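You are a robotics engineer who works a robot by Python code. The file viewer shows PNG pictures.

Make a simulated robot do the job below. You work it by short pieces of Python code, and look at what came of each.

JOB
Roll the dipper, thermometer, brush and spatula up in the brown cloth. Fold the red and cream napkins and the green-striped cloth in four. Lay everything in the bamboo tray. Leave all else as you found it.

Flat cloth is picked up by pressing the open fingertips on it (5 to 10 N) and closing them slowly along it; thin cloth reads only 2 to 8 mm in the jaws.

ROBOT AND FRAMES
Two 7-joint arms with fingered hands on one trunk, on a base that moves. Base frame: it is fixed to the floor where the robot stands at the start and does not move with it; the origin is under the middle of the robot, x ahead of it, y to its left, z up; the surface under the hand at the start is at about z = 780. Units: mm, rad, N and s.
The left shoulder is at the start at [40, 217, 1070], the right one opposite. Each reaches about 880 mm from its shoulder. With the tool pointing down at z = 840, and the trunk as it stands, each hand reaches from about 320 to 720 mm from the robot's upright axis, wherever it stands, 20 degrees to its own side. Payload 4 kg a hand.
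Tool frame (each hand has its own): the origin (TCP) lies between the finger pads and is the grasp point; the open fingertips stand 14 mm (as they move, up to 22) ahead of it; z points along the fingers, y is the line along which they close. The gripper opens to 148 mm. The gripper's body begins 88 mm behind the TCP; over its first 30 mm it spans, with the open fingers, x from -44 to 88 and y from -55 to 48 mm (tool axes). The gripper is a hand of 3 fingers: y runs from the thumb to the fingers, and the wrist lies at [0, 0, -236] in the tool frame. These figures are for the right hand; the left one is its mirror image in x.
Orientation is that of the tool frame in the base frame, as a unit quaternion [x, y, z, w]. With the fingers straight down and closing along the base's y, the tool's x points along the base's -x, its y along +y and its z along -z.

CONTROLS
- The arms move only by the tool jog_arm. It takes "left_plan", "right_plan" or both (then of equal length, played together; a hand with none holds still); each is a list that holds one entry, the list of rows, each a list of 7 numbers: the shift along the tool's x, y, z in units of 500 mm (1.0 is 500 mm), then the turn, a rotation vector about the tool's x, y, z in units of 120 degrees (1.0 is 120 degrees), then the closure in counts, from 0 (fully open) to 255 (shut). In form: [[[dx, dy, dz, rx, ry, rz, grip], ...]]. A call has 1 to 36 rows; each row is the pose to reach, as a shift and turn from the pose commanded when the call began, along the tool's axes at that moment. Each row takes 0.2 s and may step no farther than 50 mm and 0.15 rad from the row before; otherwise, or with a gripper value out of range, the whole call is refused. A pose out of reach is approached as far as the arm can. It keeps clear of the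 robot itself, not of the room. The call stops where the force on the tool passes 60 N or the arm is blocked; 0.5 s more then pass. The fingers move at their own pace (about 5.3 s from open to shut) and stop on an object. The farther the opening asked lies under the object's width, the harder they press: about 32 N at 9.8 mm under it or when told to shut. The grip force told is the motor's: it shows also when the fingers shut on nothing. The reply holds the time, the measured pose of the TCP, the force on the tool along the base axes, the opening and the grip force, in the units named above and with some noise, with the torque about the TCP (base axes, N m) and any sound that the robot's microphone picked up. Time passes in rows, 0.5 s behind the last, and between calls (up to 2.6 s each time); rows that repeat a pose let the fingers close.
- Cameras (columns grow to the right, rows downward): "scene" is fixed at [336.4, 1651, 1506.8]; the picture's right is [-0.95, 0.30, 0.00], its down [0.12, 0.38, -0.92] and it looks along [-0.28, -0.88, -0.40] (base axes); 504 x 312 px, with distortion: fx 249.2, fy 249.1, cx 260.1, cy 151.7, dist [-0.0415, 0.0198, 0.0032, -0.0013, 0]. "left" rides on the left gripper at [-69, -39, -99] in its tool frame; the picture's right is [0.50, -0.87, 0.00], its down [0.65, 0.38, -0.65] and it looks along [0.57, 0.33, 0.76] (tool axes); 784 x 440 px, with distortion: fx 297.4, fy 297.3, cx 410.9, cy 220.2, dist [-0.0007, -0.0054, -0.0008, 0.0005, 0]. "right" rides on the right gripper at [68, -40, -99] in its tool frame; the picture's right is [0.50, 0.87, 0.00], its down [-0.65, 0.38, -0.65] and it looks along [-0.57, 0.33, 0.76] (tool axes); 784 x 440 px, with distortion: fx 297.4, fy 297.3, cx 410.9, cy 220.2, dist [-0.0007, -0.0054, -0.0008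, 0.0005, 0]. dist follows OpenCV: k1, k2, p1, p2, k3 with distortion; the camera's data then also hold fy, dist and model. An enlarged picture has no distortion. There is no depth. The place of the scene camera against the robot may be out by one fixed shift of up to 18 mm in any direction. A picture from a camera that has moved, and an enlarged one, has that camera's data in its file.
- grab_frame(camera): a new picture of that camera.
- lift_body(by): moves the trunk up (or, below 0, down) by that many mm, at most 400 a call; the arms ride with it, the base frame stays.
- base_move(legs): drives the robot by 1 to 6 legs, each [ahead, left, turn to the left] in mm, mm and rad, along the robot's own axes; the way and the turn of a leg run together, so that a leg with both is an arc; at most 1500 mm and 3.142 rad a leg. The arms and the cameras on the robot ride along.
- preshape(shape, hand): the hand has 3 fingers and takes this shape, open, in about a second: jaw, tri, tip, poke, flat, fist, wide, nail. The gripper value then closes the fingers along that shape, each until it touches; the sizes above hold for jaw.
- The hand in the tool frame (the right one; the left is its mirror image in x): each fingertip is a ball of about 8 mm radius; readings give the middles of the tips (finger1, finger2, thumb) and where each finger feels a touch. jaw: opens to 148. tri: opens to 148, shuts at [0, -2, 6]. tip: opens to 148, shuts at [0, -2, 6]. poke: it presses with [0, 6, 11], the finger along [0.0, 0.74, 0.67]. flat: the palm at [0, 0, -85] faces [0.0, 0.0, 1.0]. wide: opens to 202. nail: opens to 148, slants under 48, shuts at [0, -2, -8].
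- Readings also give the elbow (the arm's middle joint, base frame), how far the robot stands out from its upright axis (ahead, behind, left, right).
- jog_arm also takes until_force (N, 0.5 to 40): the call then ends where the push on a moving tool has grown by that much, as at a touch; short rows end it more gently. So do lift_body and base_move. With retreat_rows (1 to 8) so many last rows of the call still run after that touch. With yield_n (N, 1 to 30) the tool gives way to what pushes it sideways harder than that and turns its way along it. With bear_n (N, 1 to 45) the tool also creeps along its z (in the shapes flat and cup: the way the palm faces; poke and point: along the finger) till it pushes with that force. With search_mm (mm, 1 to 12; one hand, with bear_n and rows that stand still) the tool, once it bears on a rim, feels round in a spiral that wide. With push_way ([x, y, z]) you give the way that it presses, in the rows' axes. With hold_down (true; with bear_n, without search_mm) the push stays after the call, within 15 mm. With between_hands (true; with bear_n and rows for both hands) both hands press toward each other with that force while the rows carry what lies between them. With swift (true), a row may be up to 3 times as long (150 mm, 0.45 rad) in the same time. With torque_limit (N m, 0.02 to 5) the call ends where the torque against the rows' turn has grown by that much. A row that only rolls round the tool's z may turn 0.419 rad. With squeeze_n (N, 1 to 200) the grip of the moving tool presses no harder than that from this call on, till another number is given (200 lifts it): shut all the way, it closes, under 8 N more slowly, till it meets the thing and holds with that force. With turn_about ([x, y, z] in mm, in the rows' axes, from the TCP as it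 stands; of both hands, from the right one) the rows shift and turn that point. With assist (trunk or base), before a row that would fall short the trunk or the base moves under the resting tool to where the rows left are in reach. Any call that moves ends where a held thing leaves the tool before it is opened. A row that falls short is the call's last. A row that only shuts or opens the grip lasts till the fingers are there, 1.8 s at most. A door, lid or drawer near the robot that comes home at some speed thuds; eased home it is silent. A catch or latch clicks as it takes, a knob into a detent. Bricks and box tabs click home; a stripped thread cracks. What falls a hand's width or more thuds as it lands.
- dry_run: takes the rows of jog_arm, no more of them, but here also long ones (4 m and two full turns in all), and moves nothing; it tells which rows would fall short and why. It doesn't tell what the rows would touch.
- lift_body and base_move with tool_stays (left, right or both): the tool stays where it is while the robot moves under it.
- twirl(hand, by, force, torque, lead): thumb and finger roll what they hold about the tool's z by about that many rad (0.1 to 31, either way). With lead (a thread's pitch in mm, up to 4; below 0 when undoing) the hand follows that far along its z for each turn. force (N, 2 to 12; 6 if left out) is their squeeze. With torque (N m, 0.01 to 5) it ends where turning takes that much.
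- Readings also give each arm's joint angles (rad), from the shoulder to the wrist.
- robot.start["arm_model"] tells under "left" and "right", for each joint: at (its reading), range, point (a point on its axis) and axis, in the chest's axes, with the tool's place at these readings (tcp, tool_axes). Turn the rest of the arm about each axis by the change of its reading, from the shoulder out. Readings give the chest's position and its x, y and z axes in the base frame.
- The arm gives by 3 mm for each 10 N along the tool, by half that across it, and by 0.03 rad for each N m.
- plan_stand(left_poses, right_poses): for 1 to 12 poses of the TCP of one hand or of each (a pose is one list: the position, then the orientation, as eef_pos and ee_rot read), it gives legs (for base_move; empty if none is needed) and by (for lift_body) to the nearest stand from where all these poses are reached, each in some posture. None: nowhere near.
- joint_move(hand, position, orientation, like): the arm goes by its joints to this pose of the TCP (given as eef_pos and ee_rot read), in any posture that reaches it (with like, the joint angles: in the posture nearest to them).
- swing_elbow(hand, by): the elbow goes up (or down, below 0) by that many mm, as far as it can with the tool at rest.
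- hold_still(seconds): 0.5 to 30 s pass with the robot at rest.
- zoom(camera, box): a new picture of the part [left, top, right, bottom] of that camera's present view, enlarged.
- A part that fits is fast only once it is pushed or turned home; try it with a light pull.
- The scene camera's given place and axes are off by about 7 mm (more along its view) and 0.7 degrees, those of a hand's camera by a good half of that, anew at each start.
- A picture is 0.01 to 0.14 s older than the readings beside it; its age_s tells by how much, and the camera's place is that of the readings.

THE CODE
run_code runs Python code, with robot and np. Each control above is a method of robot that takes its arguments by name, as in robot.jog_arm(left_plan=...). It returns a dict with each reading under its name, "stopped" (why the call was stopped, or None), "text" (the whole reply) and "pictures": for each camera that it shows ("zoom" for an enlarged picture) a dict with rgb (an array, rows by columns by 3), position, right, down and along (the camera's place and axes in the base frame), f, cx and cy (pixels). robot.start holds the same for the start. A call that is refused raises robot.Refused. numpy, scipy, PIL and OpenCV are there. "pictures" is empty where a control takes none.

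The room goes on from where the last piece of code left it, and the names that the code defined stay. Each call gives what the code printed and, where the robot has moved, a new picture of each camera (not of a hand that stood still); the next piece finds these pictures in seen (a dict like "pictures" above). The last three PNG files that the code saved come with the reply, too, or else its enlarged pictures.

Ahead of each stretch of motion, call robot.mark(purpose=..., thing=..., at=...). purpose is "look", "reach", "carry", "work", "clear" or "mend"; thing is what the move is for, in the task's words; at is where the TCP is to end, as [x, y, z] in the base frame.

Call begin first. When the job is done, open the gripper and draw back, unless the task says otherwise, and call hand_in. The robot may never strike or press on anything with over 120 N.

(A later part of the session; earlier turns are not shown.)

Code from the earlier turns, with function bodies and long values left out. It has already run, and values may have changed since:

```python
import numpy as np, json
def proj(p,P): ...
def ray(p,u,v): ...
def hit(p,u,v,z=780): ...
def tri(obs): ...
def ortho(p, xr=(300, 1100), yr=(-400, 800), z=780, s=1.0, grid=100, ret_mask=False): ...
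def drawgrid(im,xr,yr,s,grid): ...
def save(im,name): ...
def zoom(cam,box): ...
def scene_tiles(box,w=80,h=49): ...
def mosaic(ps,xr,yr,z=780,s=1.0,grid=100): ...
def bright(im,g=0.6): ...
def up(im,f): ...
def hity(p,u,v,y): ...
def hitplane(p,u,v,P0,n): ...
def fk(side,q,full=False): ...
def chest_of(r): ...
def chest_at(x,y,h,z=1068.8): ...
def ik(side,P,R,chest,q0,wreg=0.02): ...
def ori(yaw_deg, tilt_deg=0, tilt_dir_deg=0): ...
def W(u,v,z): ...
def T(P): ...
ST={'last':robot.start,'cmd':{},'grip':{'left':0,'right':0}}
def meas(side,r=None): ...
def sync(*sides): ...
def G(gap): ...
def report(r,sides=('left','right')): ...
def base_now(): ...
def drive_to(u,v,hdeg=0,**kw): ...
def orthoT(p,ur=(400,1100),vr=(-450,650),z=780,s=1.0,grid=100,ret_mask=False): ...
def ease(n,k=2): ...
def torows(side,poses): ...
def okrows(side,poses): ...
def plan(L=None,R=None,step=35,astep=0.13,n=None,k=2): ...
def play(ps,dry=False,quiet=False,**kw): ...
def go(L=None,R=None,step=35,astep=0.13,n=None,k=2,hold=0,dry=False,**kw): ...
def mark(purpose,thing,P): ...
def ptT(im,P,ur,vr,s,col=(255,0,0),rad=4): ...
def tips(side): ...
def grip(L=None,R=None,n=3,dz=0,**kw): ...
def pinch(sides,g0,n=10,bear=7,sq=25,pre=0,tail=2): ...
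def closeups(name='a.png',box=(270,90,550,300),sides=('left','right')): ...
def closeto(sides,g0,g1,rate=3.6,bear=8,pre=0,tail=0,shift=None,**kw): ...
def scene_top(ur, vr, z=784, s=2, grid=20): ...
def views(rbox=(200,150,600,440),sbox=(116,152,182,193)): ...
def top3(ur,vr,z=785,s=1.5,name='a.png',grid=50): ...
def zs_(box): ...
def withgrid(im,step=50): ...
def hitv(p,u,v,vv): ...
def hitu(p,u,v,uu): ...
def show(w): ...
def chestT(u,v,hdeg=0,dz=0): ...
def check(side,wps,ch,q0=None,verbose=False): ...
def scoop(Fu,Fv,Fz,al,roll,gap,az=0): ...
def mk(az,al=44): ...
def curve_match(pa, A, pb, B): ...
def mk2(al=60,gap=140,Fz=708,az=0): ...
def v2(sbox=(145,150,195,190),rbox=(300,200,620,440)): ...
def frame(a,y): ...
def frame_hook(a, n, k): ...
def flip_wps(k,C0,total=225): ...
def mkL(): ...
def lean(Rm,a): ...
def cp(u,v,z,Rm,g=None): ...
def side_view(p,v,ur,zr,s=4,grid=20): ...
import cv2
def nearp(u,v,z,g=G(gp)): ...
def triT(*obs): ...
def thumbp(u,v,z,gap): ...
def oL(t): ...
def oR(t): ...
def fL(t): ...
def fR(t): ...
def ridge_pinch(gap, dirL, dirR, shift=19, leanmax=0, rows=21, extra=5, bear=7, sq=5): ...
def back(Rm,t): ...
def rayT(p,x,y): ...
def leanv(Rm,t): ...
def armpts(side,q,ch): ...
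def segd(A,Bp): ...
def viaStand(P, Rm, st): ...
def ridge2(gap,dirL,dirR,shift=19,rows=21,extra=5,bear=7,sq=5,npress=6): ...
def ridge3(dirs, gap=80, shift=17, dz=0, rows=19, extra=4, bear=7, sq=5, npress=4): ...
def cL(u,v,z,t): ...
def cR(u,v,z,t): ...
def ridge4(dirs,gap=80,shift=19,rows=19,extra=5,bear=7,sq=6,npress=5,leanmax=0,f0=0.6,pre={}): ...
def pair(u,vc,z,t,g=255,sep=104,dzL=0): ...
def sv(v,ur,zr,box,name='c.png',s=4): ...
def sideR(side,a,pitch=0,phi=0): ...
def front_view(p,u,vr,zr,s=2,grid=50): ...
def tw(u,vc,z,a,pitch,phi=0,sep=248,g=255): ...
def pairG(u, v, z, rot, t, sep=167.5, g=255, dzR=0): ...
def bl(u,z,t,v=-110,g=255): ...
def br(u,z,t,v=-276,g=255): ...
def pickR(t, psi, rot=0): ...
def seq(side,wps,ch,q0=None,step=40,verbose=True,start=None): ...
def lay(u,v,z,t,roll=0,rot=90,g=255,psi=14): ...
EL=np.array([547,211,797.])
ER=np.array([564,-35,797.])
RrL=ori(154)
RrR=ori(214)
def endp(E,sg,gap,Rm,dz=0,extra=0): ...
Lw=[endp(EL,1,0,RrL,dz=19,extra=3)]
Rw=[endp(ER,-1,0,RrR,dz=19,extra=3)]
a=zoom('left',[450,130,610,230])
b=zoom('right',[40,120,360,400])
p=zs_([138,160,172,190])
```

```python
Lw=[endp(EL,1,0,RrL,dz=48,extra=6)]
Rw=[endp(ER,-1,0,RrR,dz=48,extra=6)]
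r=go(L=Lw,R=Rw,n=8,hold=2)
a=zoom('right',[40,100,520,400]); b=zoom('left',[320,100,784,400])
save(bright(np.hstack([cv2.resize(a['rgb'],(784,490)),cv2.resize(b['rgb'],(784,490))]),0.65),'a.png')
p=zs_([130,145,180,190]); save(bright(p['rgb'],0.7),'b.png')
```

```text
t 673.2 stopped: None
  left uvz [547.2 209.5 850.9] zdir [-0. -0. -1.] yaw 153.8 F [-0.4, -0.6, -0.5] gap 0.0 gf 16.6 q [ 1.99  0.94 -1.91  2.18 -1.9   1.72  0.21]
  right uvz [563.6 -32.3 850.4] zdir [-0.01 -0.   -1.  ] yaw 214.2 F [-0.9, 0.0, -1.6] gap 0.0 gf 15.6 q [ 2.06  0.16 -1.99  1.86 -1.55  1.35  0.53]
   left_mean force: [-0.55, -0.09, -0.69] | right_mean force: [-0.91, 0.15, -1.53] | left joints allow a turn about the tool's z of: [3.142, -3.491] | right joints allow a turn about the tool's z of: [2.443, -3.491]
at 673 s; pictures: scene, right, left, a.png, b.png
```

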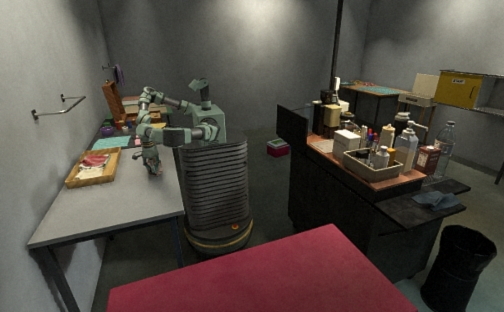

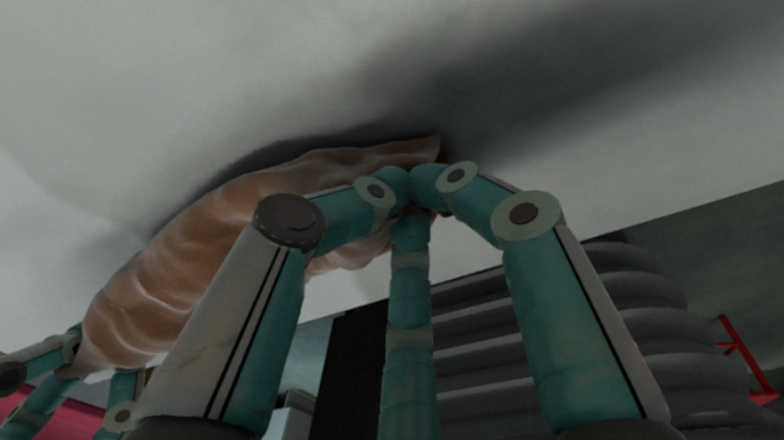

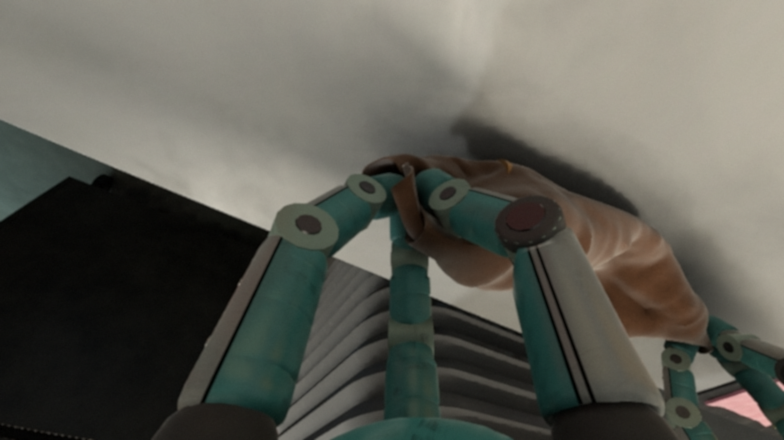

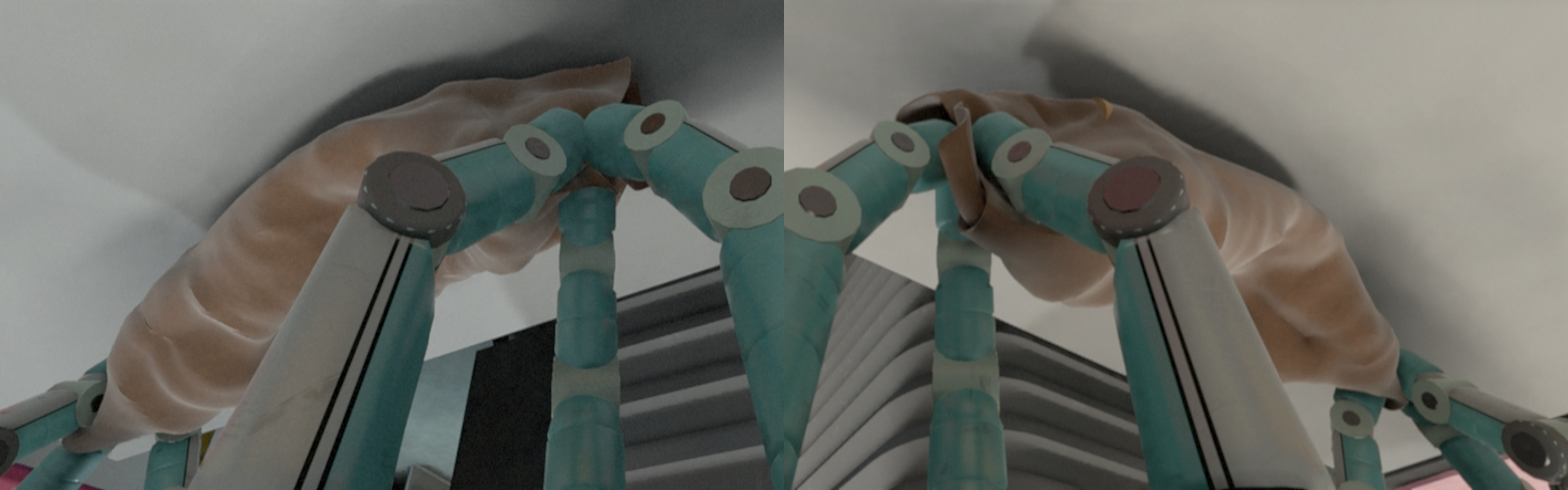

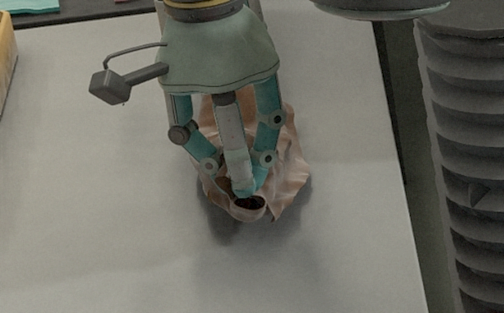

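```python
Lw=[endp(EL,1,0,RrL,dz=100,extra=6)]
Rw=[endp(ER,-1,0,RrR,dz=100,extra=6)]
r=go(L=Lw,R=Rw,n=10,hold=2)
a=zoom('right',[40,100,520,400]); b=zoom('left',[320,100,784,400])
save(bright(np.hstack([cv2.resize(a['rgb'],(784,490)),cv2.resize(b['rgb'],(784,490))]),0.65),'a.png')
p=zs_([128,142,182,190]); save(bright(p['rgb'],0.7),'b.png')
```

```text
t 675.6 stopped: None
  left uvz [546.8 209.5 902.7] zdir [-0. -0. -1.] yaw 153.8 F [-0.5, -0.4, -0.7] gap 0.0 gf 15.3 q [ 2.09  0.92 -1.87  2.13 -1.82  1.83  0.12]
  right uvz [563.6 -33.  903.1] zdir [-0.01 -0.   -1.  ] yaw 214.0 F [-0.3, -0.7, -2.1] gap 0.0 gf 15.9 q [ 2.14  0.18 -1.94  1.82 -1.47  1.45  0.43]
   left_mean force: [-0.61, -0.32, -0.52] | right_mean force: [-0.28, -0.67, -1.94] | left joints allow a turn about the tool's z of: [3.142, -2.967] | right joints allow a turn about the tool's z of: [2.618, -3.316]
at 676 s; pictures: scene, right, left, a.png, b.png
```

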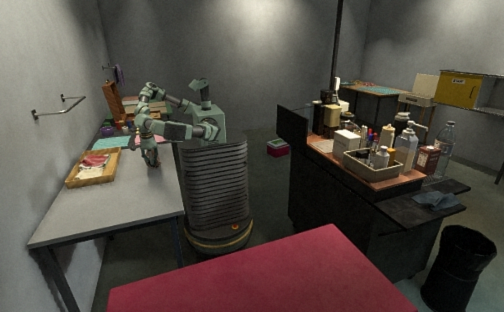

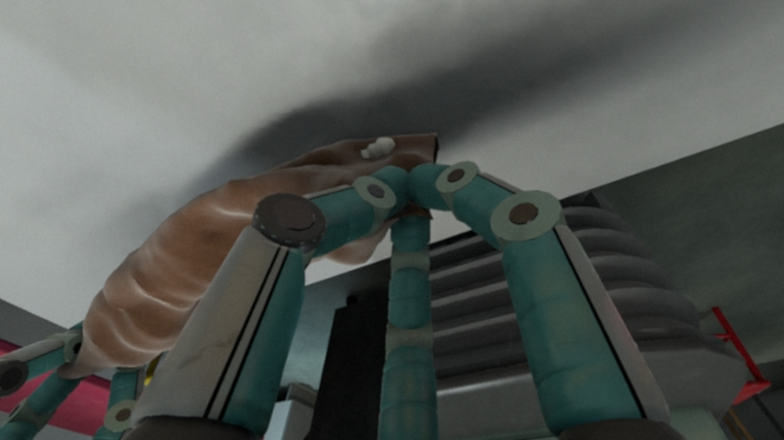

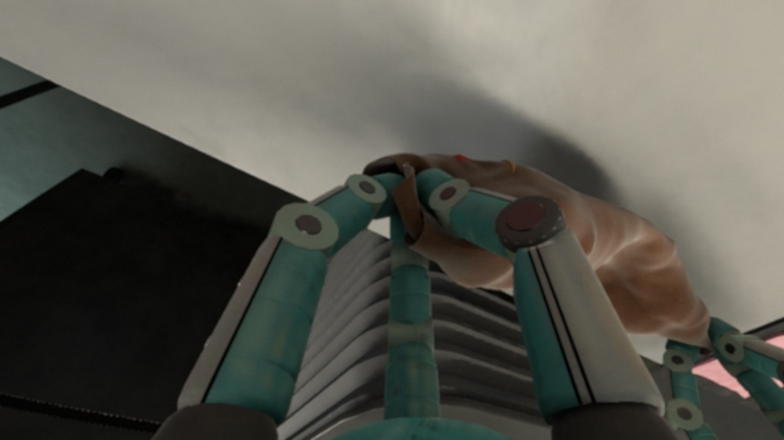

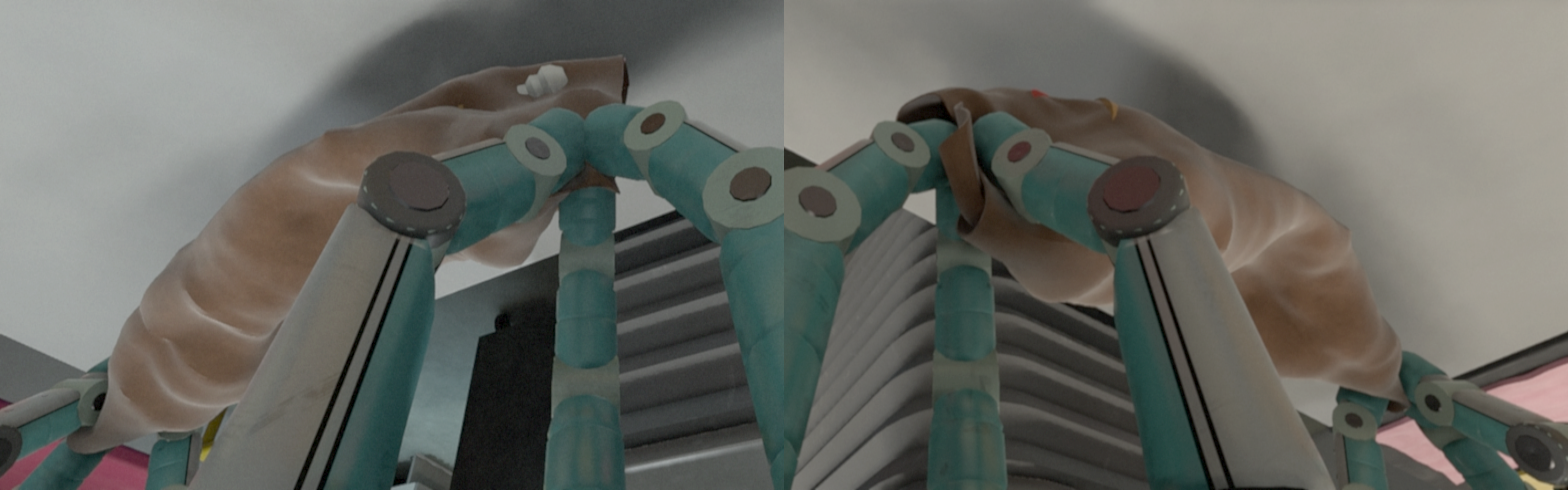

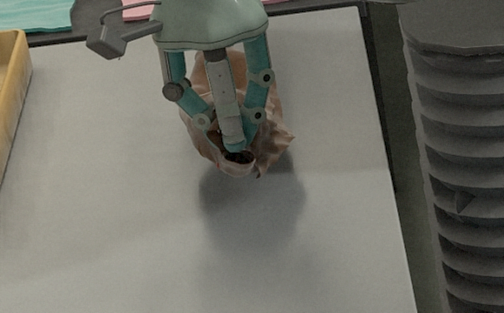

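```python
a=zoom('right',[300,110,460,200]); save(bright(a['rgb'],0.6),'a.png')
p=sv(170,(460,660),(780,940),[128,142,182,190],'c.png',s=4)
CL=T(ST['cmd']['left'][0]); CR=T(ST['cmd']['right'][0]); print(CL,CR)
HALF=np.linalg.norm((CL-CR)[:2])/2; C0=(CL+CR)/2; print(HALF,C0,np.degrees(np.arctan2(*(CL-CR)[[1,0]])))
def hp(uc,vc,z,rot,t,g=255,half=None):
    h=half or HALF; a=np.radians(90+rot); d=np.array([np.cos(a),np.sin(a)])
    return (cp(uc+h*d[0],vc+h*d[1],z,back(ori(150+rot),t),g), cp(uc-h*d[0],vc-h*d[1],z,back(ori(210+rot),t),g))
wp=[hp(640,45,915,2.7,1.5),hp(770,-25,920,0.6,4.5),hp(824,-50,905,0,5),hp(824,-50,850,0,5),hp(820,-50,815,0,5)]
r=go(L=[w[0] for w in wp],R=[w[1] for w in wp],step=18,dry=True)
```

```text
[547.15 209.01 903.  ] [563.85 -33.01 903.  ]
121.29336600280473 [555.5  88.  903. ] 93.94935841908973
DRY 25 every row is in reach
left fingertips at the last pose, as now bent (base frame): [[810.0, 136.0, 814.0], [806.0, 126.0, 813.0], [821.0, 125.0, 815.0]]
right fingertips at the last pose, as now bent (base frame): [[831.0, -120.0, 815.0], [820.0, -109.0, 812.0], [836.0, -109.0, 815.0]]
at 676 s; pictures: scene, a.png, c.png
```

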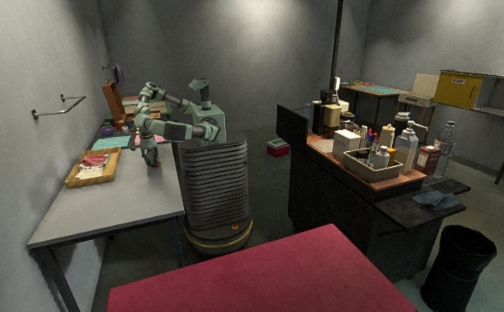

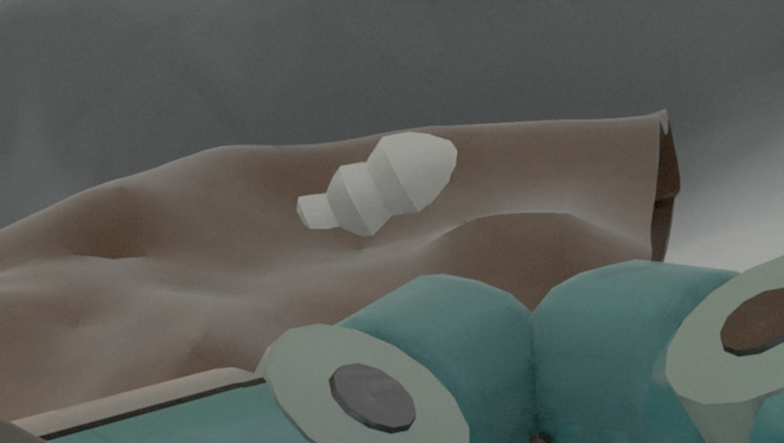

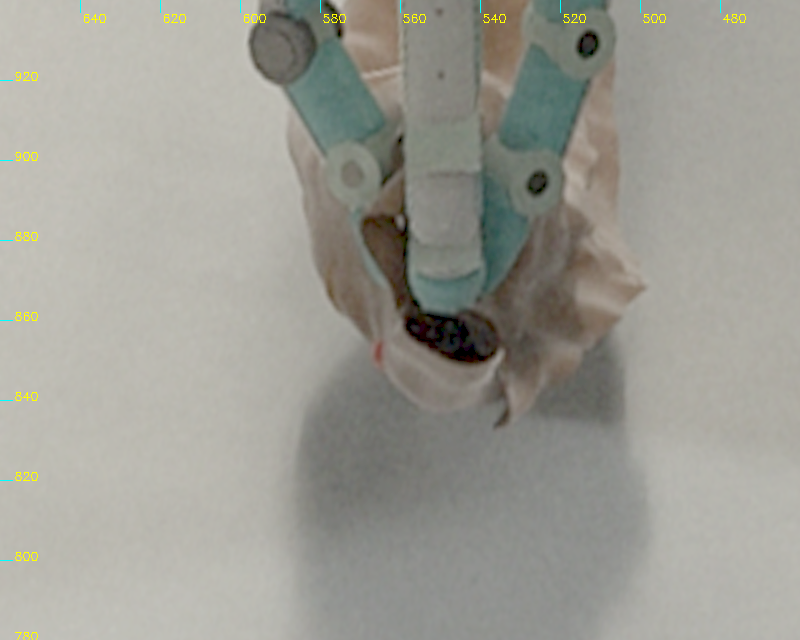

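```python
mark('carry','brown cloth roll',W(822,-50,821))
wp=[hp(630,48,920,2.9,1.4),hp(760,-20,926,0.8,4.2),hp(818,-47,915,0,5),hp(826,-50,880,0,5)]
r=go(L=[w[0] for w in wp],R=[w[1] for w in wp],step=14,k=4,hold=1)
a=zoom('right',[40,100,520,400]); b=zoom('left',[320,100,784,400])
save(bright(np.hstack([cv2.resize(a['rgb'],(784,490)),cv2.resize(b['rgb'],(784,490))]),0.65),'a.png')
p=zs_([62,135,132,192]); save(bright(p['rgb'],0.7),'b.png')
```

```text
t 683.4 stopped: None
  left uvz [824.9  72.3 886.2] zdir [ 0.09  0.   -1.  ] yaw 149.8 F [-0.2, 0.0, -0.7] gap 0.0 gf 15.7 q [ 1.83  0.12 -1.92  0.71 -1.78  1.79 -0.53]
  right uvz [ 824.9 -171.4  886.3] zdir [ 0.09  0.   -1.  ] yaw 210.1 F [-0.5, -0.4, -1.3] gap 0.0 gf 16.2 q [ 1.9   0.13 -2.15  0.74 -1.51  1.67 -0.54]
   left joints allow a turn about the tool's z of: [2.443, -3.665] | right joints allow a turn about the tool's z of: [3.491, -2.443]
at 683 s; pictures: scene, right, left, a.png, b.png
```

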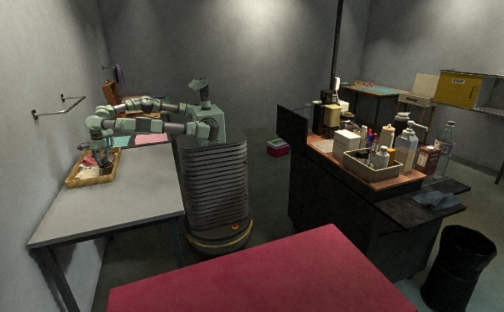

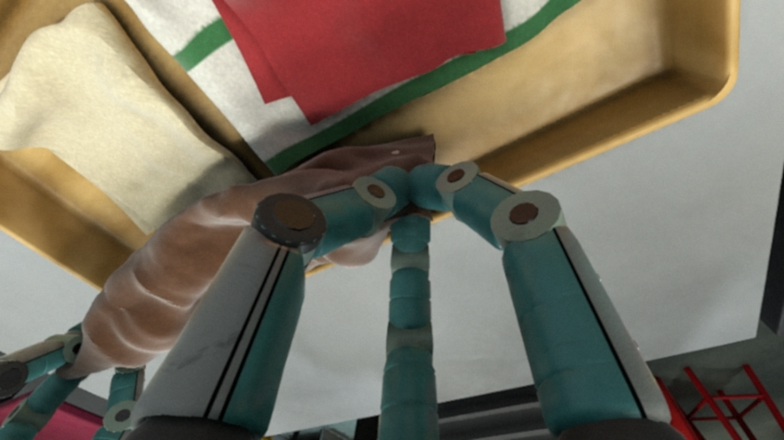

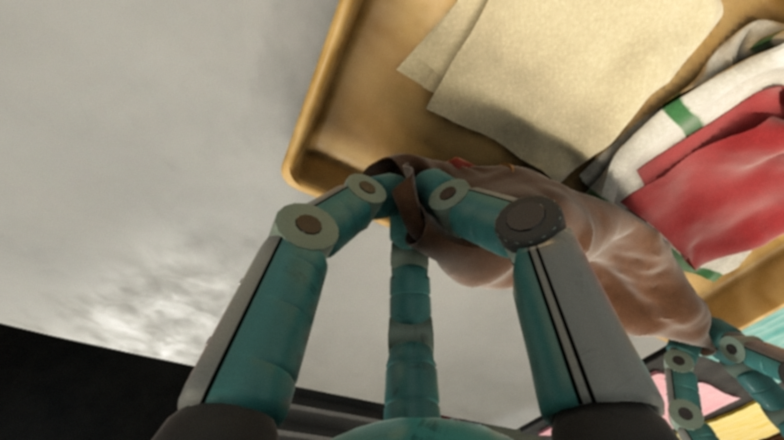

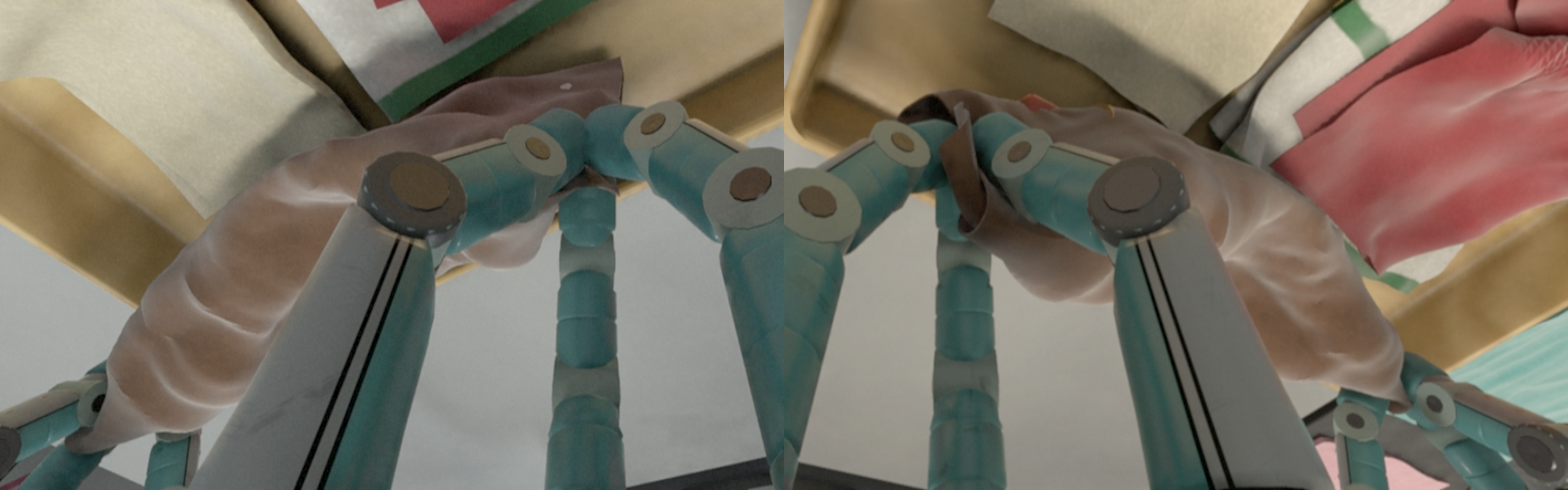

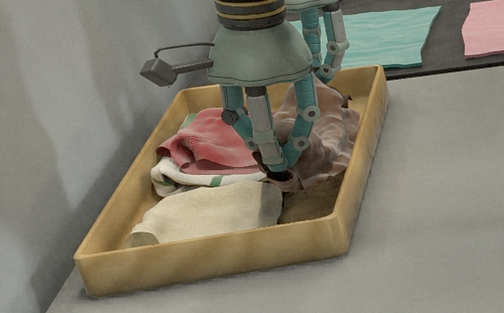

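```python
p=zs_([88,146,124,178]); save(bright(p['rgb'],0.7),'b.png')
save(bright(np.hstack([side_view(p,v_,(740,900),(780,920),s=4,grid=20) for v_ in (50,-50)]),0.7),'c.png')
p=zs_([110,140,200,215]); save(bright(p['rgb'],0.8),'a.png')
```

```text
at 683 s; pictures: b.png, c.png, a.png
```

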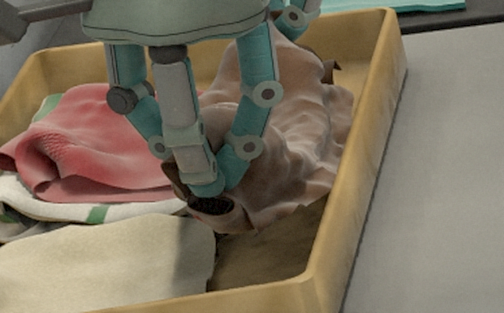

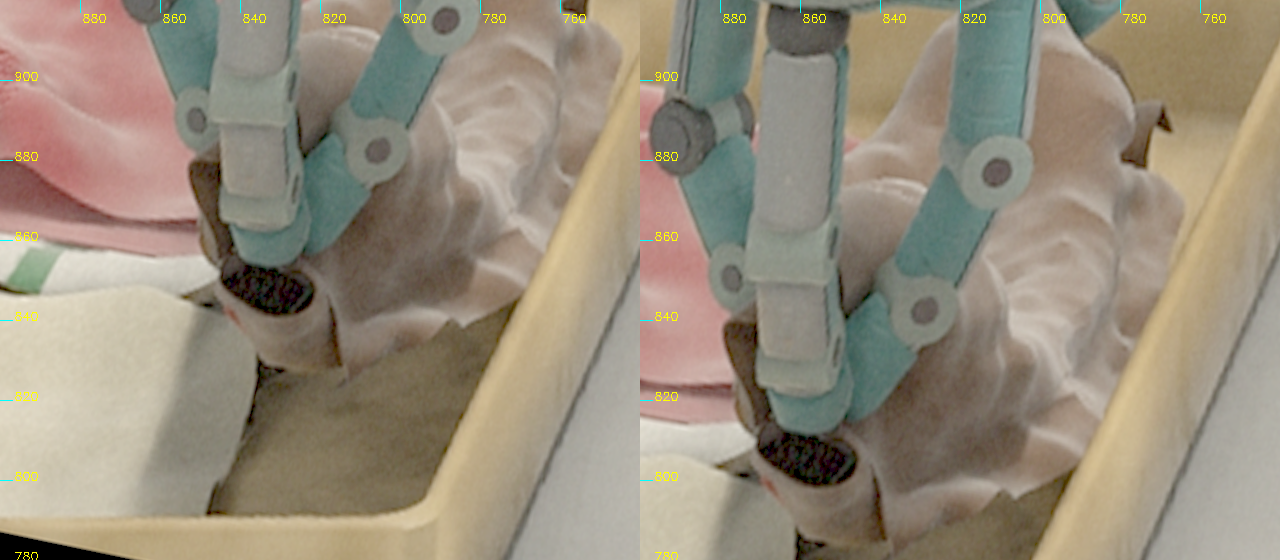

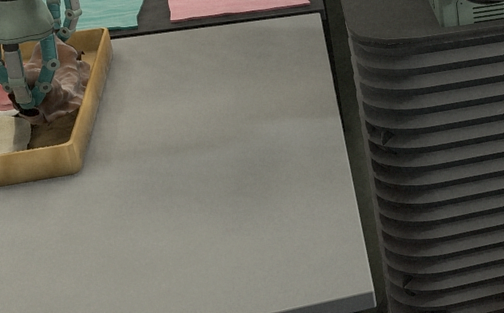

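```python
wp=[hp(824,-50,845,0,5),hp(820,-50,814,0,5,half=HALF+4)]
r=go(L=[w[0] for w in wp],R=[w[1] for w in wp],step=9,k=2,hold=1)
a=zoom('right',[40,100,520,400]); b=zoom('left',[320,100,784,400])
save(bright(np.hstack([cv2.resize(a['rgb'],(784,490)),cv2.resize(b['rgb'],(784,490))]),0.65),'a.png')
p=zs_([84,150,124,184]); save(bright(p['rgb'],0.7),'b.png')
```

```text
t 686.5 stopped: None
  left uvz [819.1  75.2 820.3] zdir [ 0.09 -0.   -1.  ] yaw 149.8 F [0.2, 0.1, 0.3] gap 0.0 gf 16.0 q [ 1.73  0.18 -1.9   0.84 -1.81  1.65 -0.39]
  right uvz [ 818.6 -175.3  820. ] zdir [ 0.09  0.   -1.  ] yaw 210.0 F [-1.1, -0.4, 0.5] gap 0.0 gf 15.3 q [ 1.81  0.18 -2.13  0.87 -1.54  1.51 -0.39]
   left joints allow a turn about the tool's z of: [2.443, -3.491] | right joints allow a turn about the tool's z of: [3.491, -2.443]
at 686 s; pictures: scene, right, left, a.png, b.png
```

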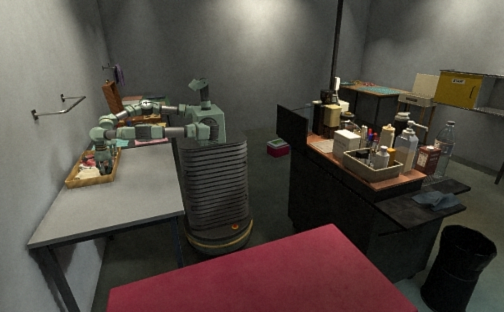

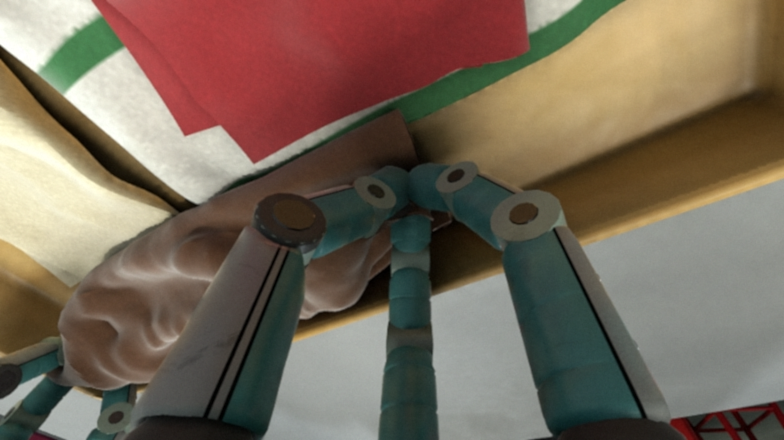

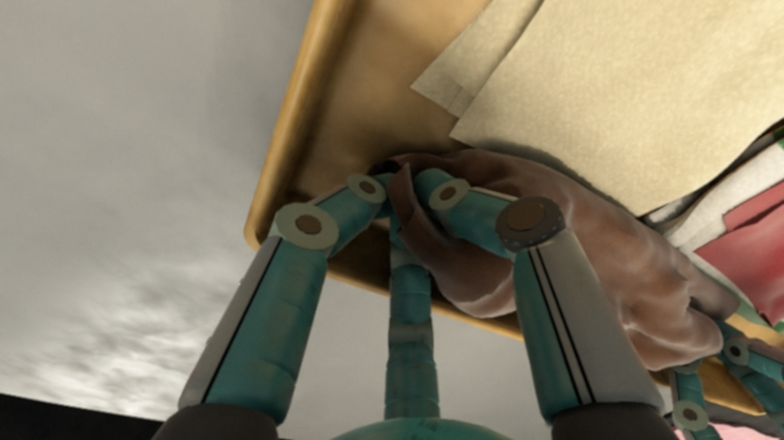

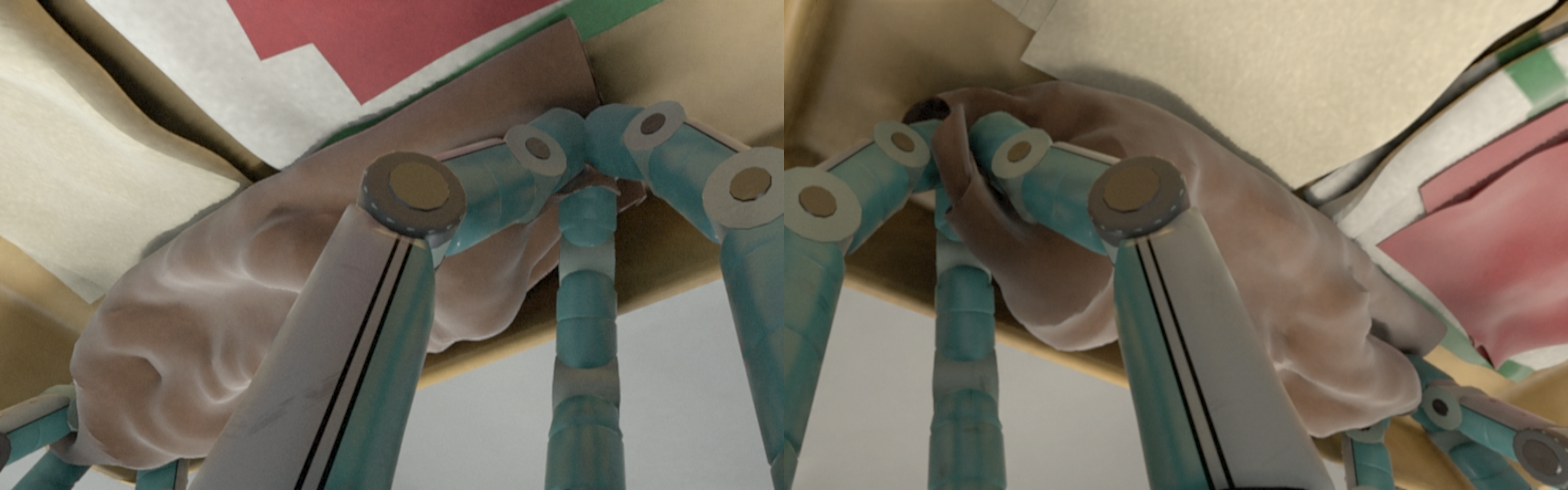

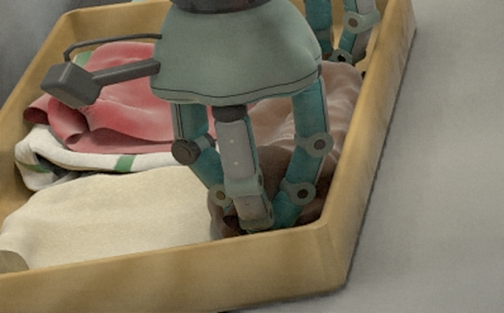

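```python
mark('clear','brown cloth roll',W(822,-50,880))
wp=[hp(823,-50,815,0,5,g=G(14),half=HALF+4),hp(827,-50,818,0,5,g=G(30),half=HALF+4),hp(829,-50,832,0,5,g=G(46),half=HALF+4),hp(826,-50,852,0,5,g=G(58),half=HALF+9),hp(820,-50,876,0,5,g=G(70),half=HALF+16)]
r=go(L=[w[0] for w in wp],R=[w[1] for w in wp],n=17,k=2,hold=0)
a=zoom('right',[40,60,560,385]); b=zoom('left',[264,60,784,385])
save(bright(np.hstack([cv2.resize(a['rgb'],(784,490)),cv2.resize(b['rgb'],(784,490))]),0.65),'a.png')
p=zs_([84,150,124,184]); save(bright(p['rgb'],0.7),'b.png')
```

```text
t 690.9 stopped: None
  left uvz [819.3  87.2 882.3] zdir [ 0.09 -0.   -1.  ] yaw 149.8 F [-0.2, -0.3, -0.4] gap 69.7 gf 0.0 q [ 1.83  0.18 -1.91  0.8  -1.78  1.76 -0.49]
  right uvz [ 818.3 -187.6  882.5] zdir [ 0.09  0.   -1.  ] yaw 210.1 F [0.1, -0.4, -1.3] gap 70.3 gf 0.1 q [ 1.91  0.19 -2.14  0.83 -1.52  1.64 -0.5 ]
   left joints allow a turn about the tool's z of: [2.443, -3.491] | right joints allow a turn about the tool's z of: [3.491, -2.443]
at 691 s; pictures: scene, right, left, a.png, b.png
```

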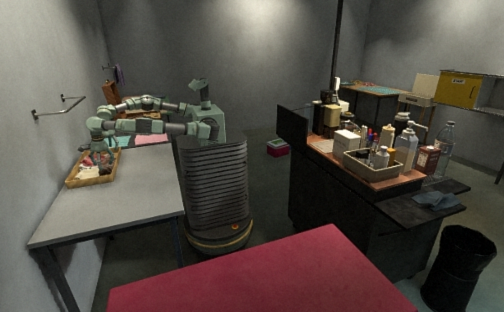

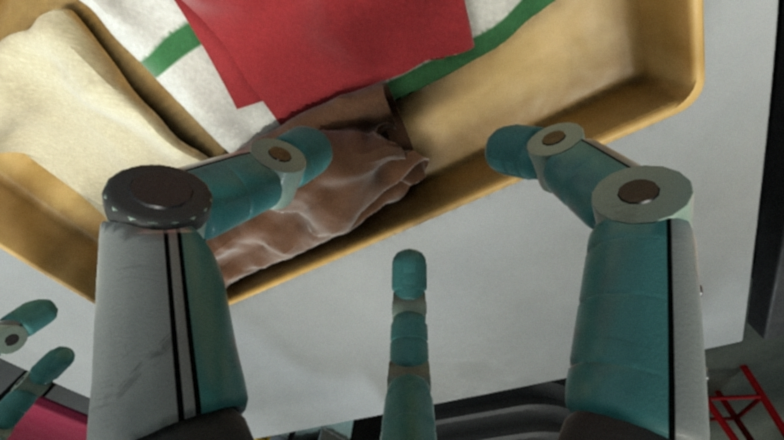

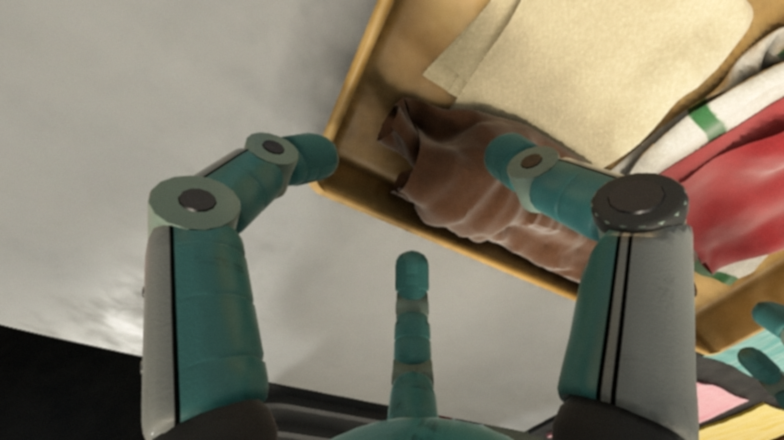

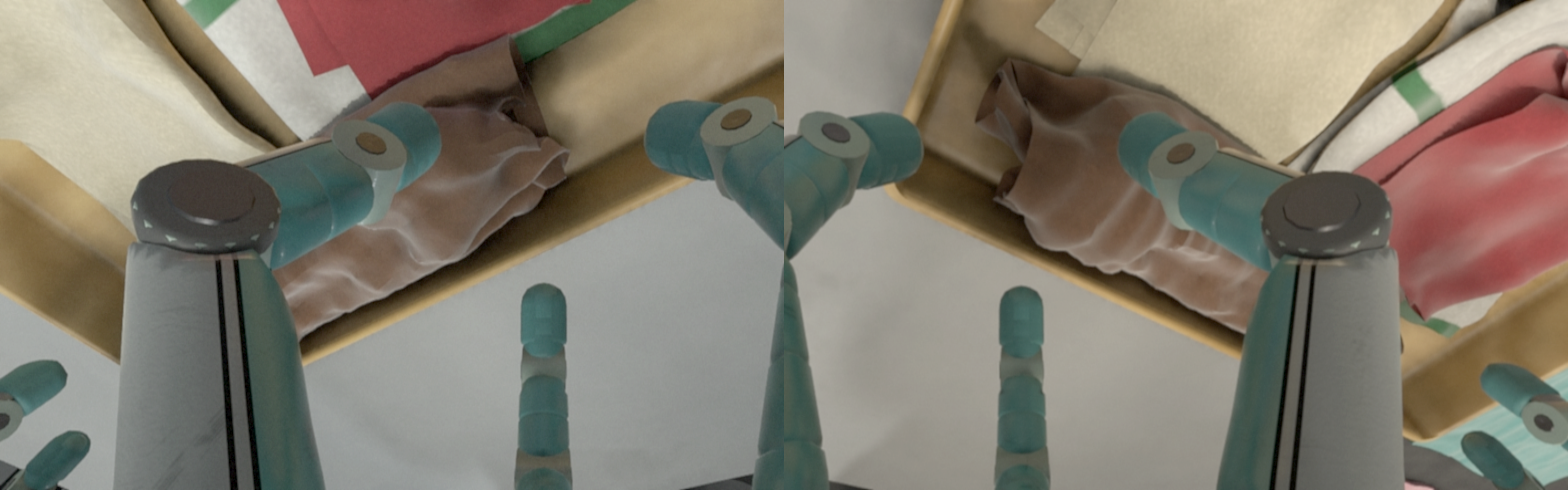

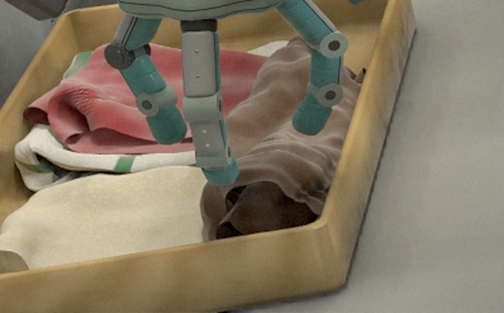

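```python
mark('clear','bamboo tray',W(775,-50,975))
wp=[hp(805,-50,925,0,5,g=G(110),half=HALF+20),hp(775,-50,970,0,5,g=0,half=HALF+24)]
r=go(L=[w[0] for w in wp],R=[w[1] for w in wp],n=13,k=2,hold=0)
top3((740,1040),(-350,160),z=800,s=1.5,name='a.png')
p=zs_([62,142,122,190]); save(bright(p['rgb'],0.7),'b.png')
```

```text
t 694.6 stopped: None
  left uvz [773.4  95.5 976.3] zdir [ 0.09  0.   -1.  ] yaw 149.8 F [0.0, 0.2, -0.3] gap 148.1 gf 0.0 q [ 2.03  0.28 -1.91  1.02 -1.76  1.9  -0.45]
  right uvz [ 773.6 -195.   976.3] zdir [ 0.09  0.   -1.  ] yaw 210.1 F [-0.1, -0.3, -0.5] gap 147.6 gf 0.1 q [ 2.13  0.26 -2.18  1.03 -1.47  1.73 -0.47]
   left joints allow a turn about the tool's z of: [2.443, -3.491] | right joints allow a turn about the tool's z of: [3.491, -2.443]
at 695 s; pictures: scene, right, left, b.png
```

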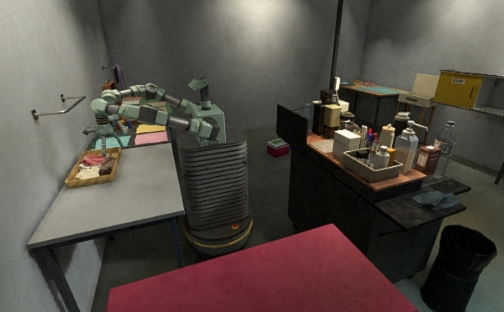

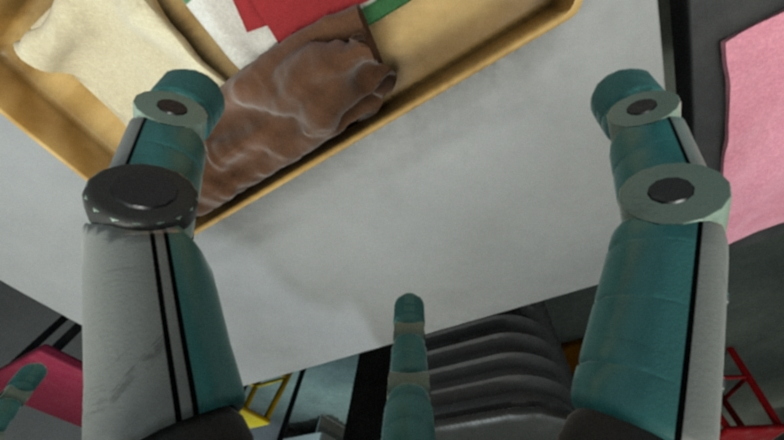

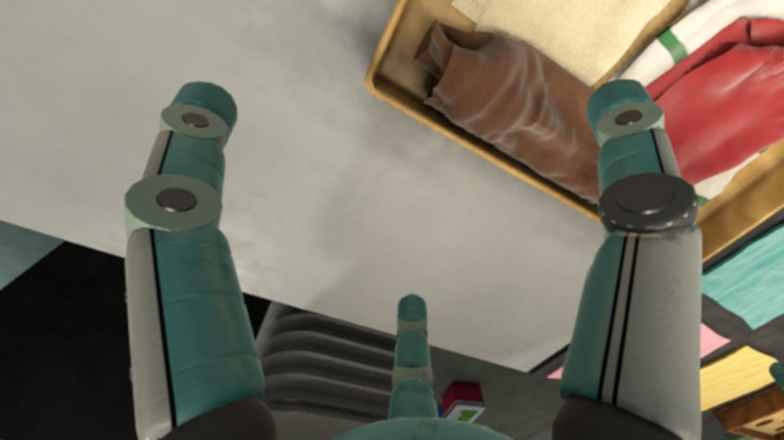

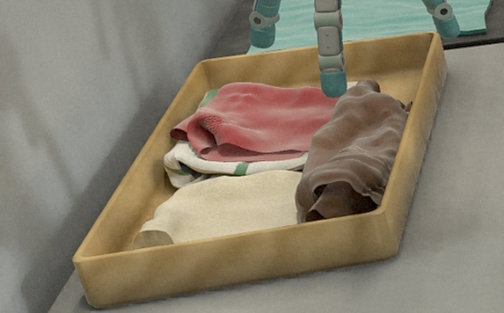

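```python
top3((740,1040),(-350,160),z=805,s=1.3,name='a1.png')
a=zoom('right',[160,0,440,220]); b=zoom('left',[380,0,784,230])
save(bright(np.hstack([cv2.resize(a['rgb'],(700,550)),cv2.resize(b['rgb'],(966,550))]),0.75),'a2.png')
p=zs_([78,150,118,182]); save(bright(cv2.resize(p['rgb'],None,fx=2,fy=2,interpolation=cv2.INTER_CUBIC),0.7),'a3.png')
```

```text
at 695 s; pictures: a1.png, a2.png, a3.png
```

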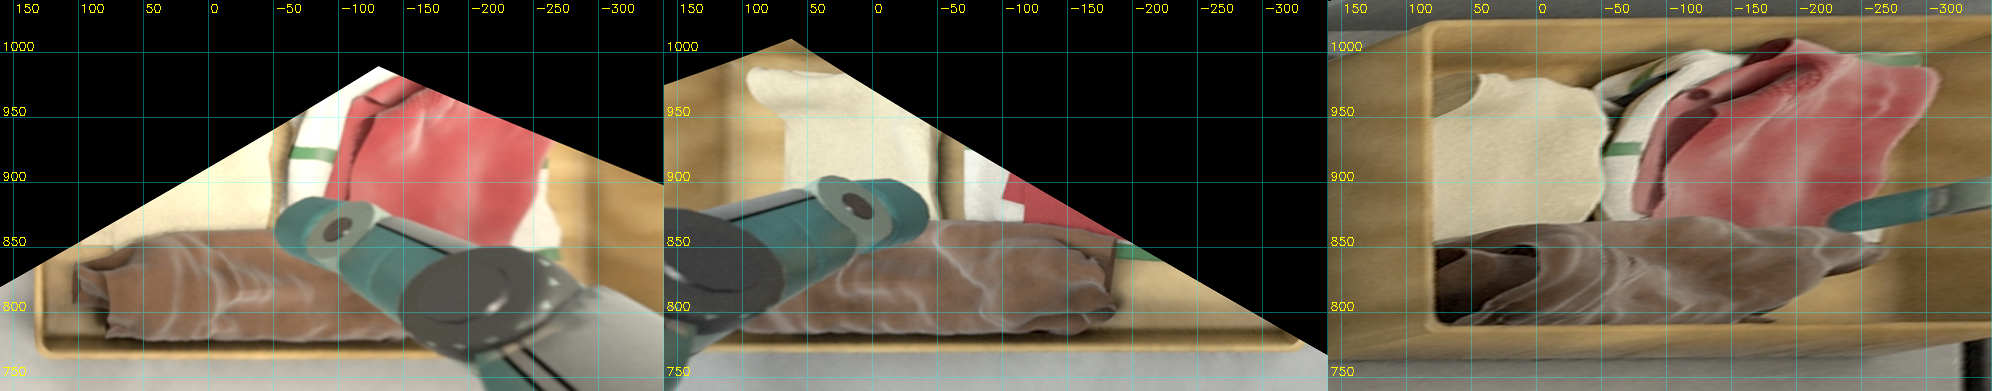

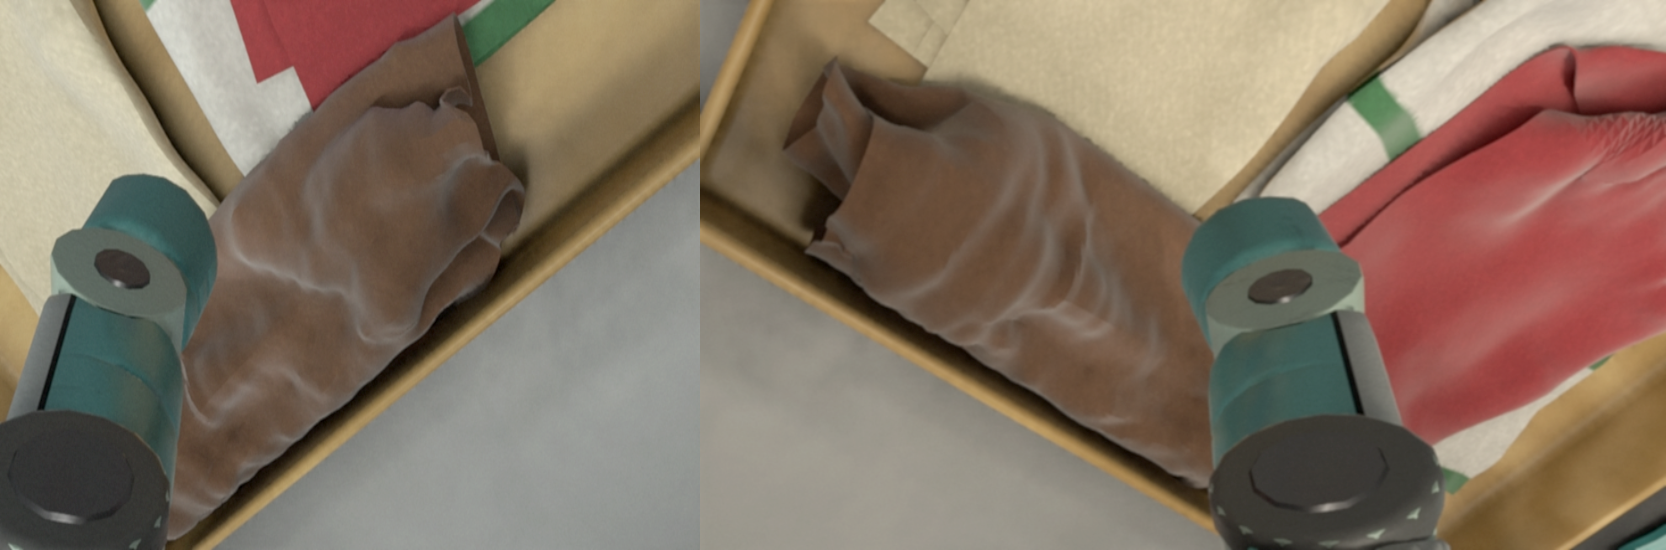

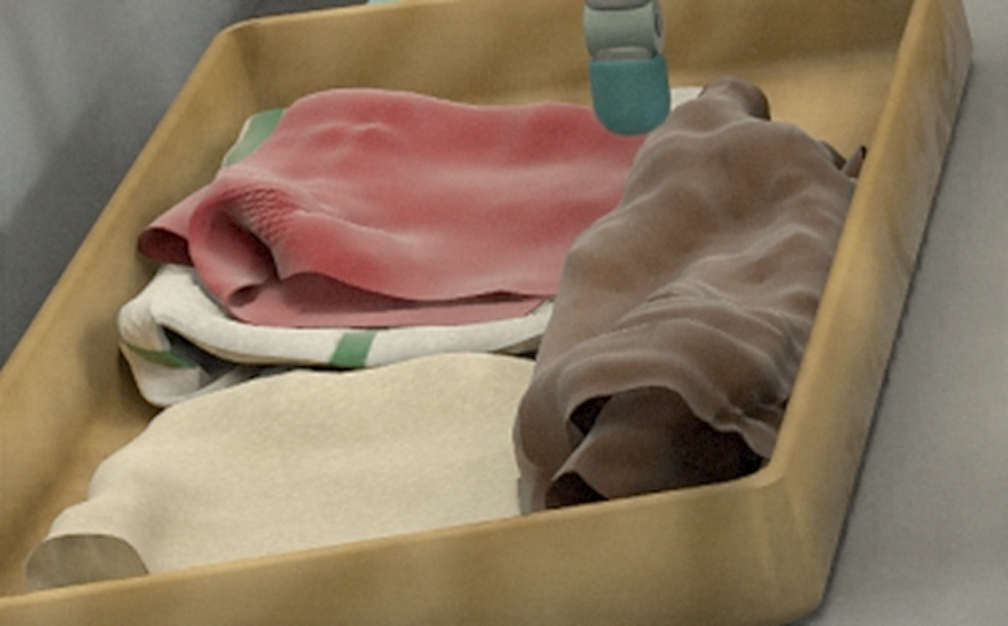

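```python
mark('clear','bamboo tray',W(600,-45,990))
wp=[hp(600,-45,985,0,0,g=0,half=HALF+60)]
r=go(L=[w[0] for w in wp],R=[w[1] for w in wp],step=30,k=2,hold=0)
s0=robot.start['pictures']['scene']['rgb']; s1=robot.grab_frame(camera='scene')['pictures']['scene']['rgb']
save(bright(np.vstack([cv2.resize(s0,None,fx=2,fy=2,interpolation=cv2.INTER_CUBIC),cv2.resize(s1,None,fx=2,fy=2,interpolation=cv2.INTER_CUBIC)]),0.75),'a1.png')
p=zs_([55,95,205,200]); save(bright(cv2.resize(p['rgb'],None,fx=2,fy=2,interpolation=cv2.INTER_CUBIC),0.75),'a2.png')
```

```text
t 697.0 stopped: None
  left uvz [599.1 136.9 991.1] zdir [ 0.  0. -1.] yaw 150.0 F [-0.3, -0.2, 0.1] gap 148.1 gf 0.0 q [ 2.19  0.64 -1.82  1.8  -1.71  1.95 -0.05]
  right uvz [ 599.4 -226.3  990.8] zdir [ 0.  0. -1.] yaw 210.0 F [-0.1, -0.4, -0.8] gap 147.6 gf 0.1 q [ 2.38  0.6  -2.12  1.8  -1.47  1.7  -0.08]
   left joints allow a turn about the tool's z of: [2.793, -3.142] | right joints allow a turn about the tool's z of: [3.142, -2.793]
at 697 s; pictures: scene, right, left, a1.png, a2.png
```

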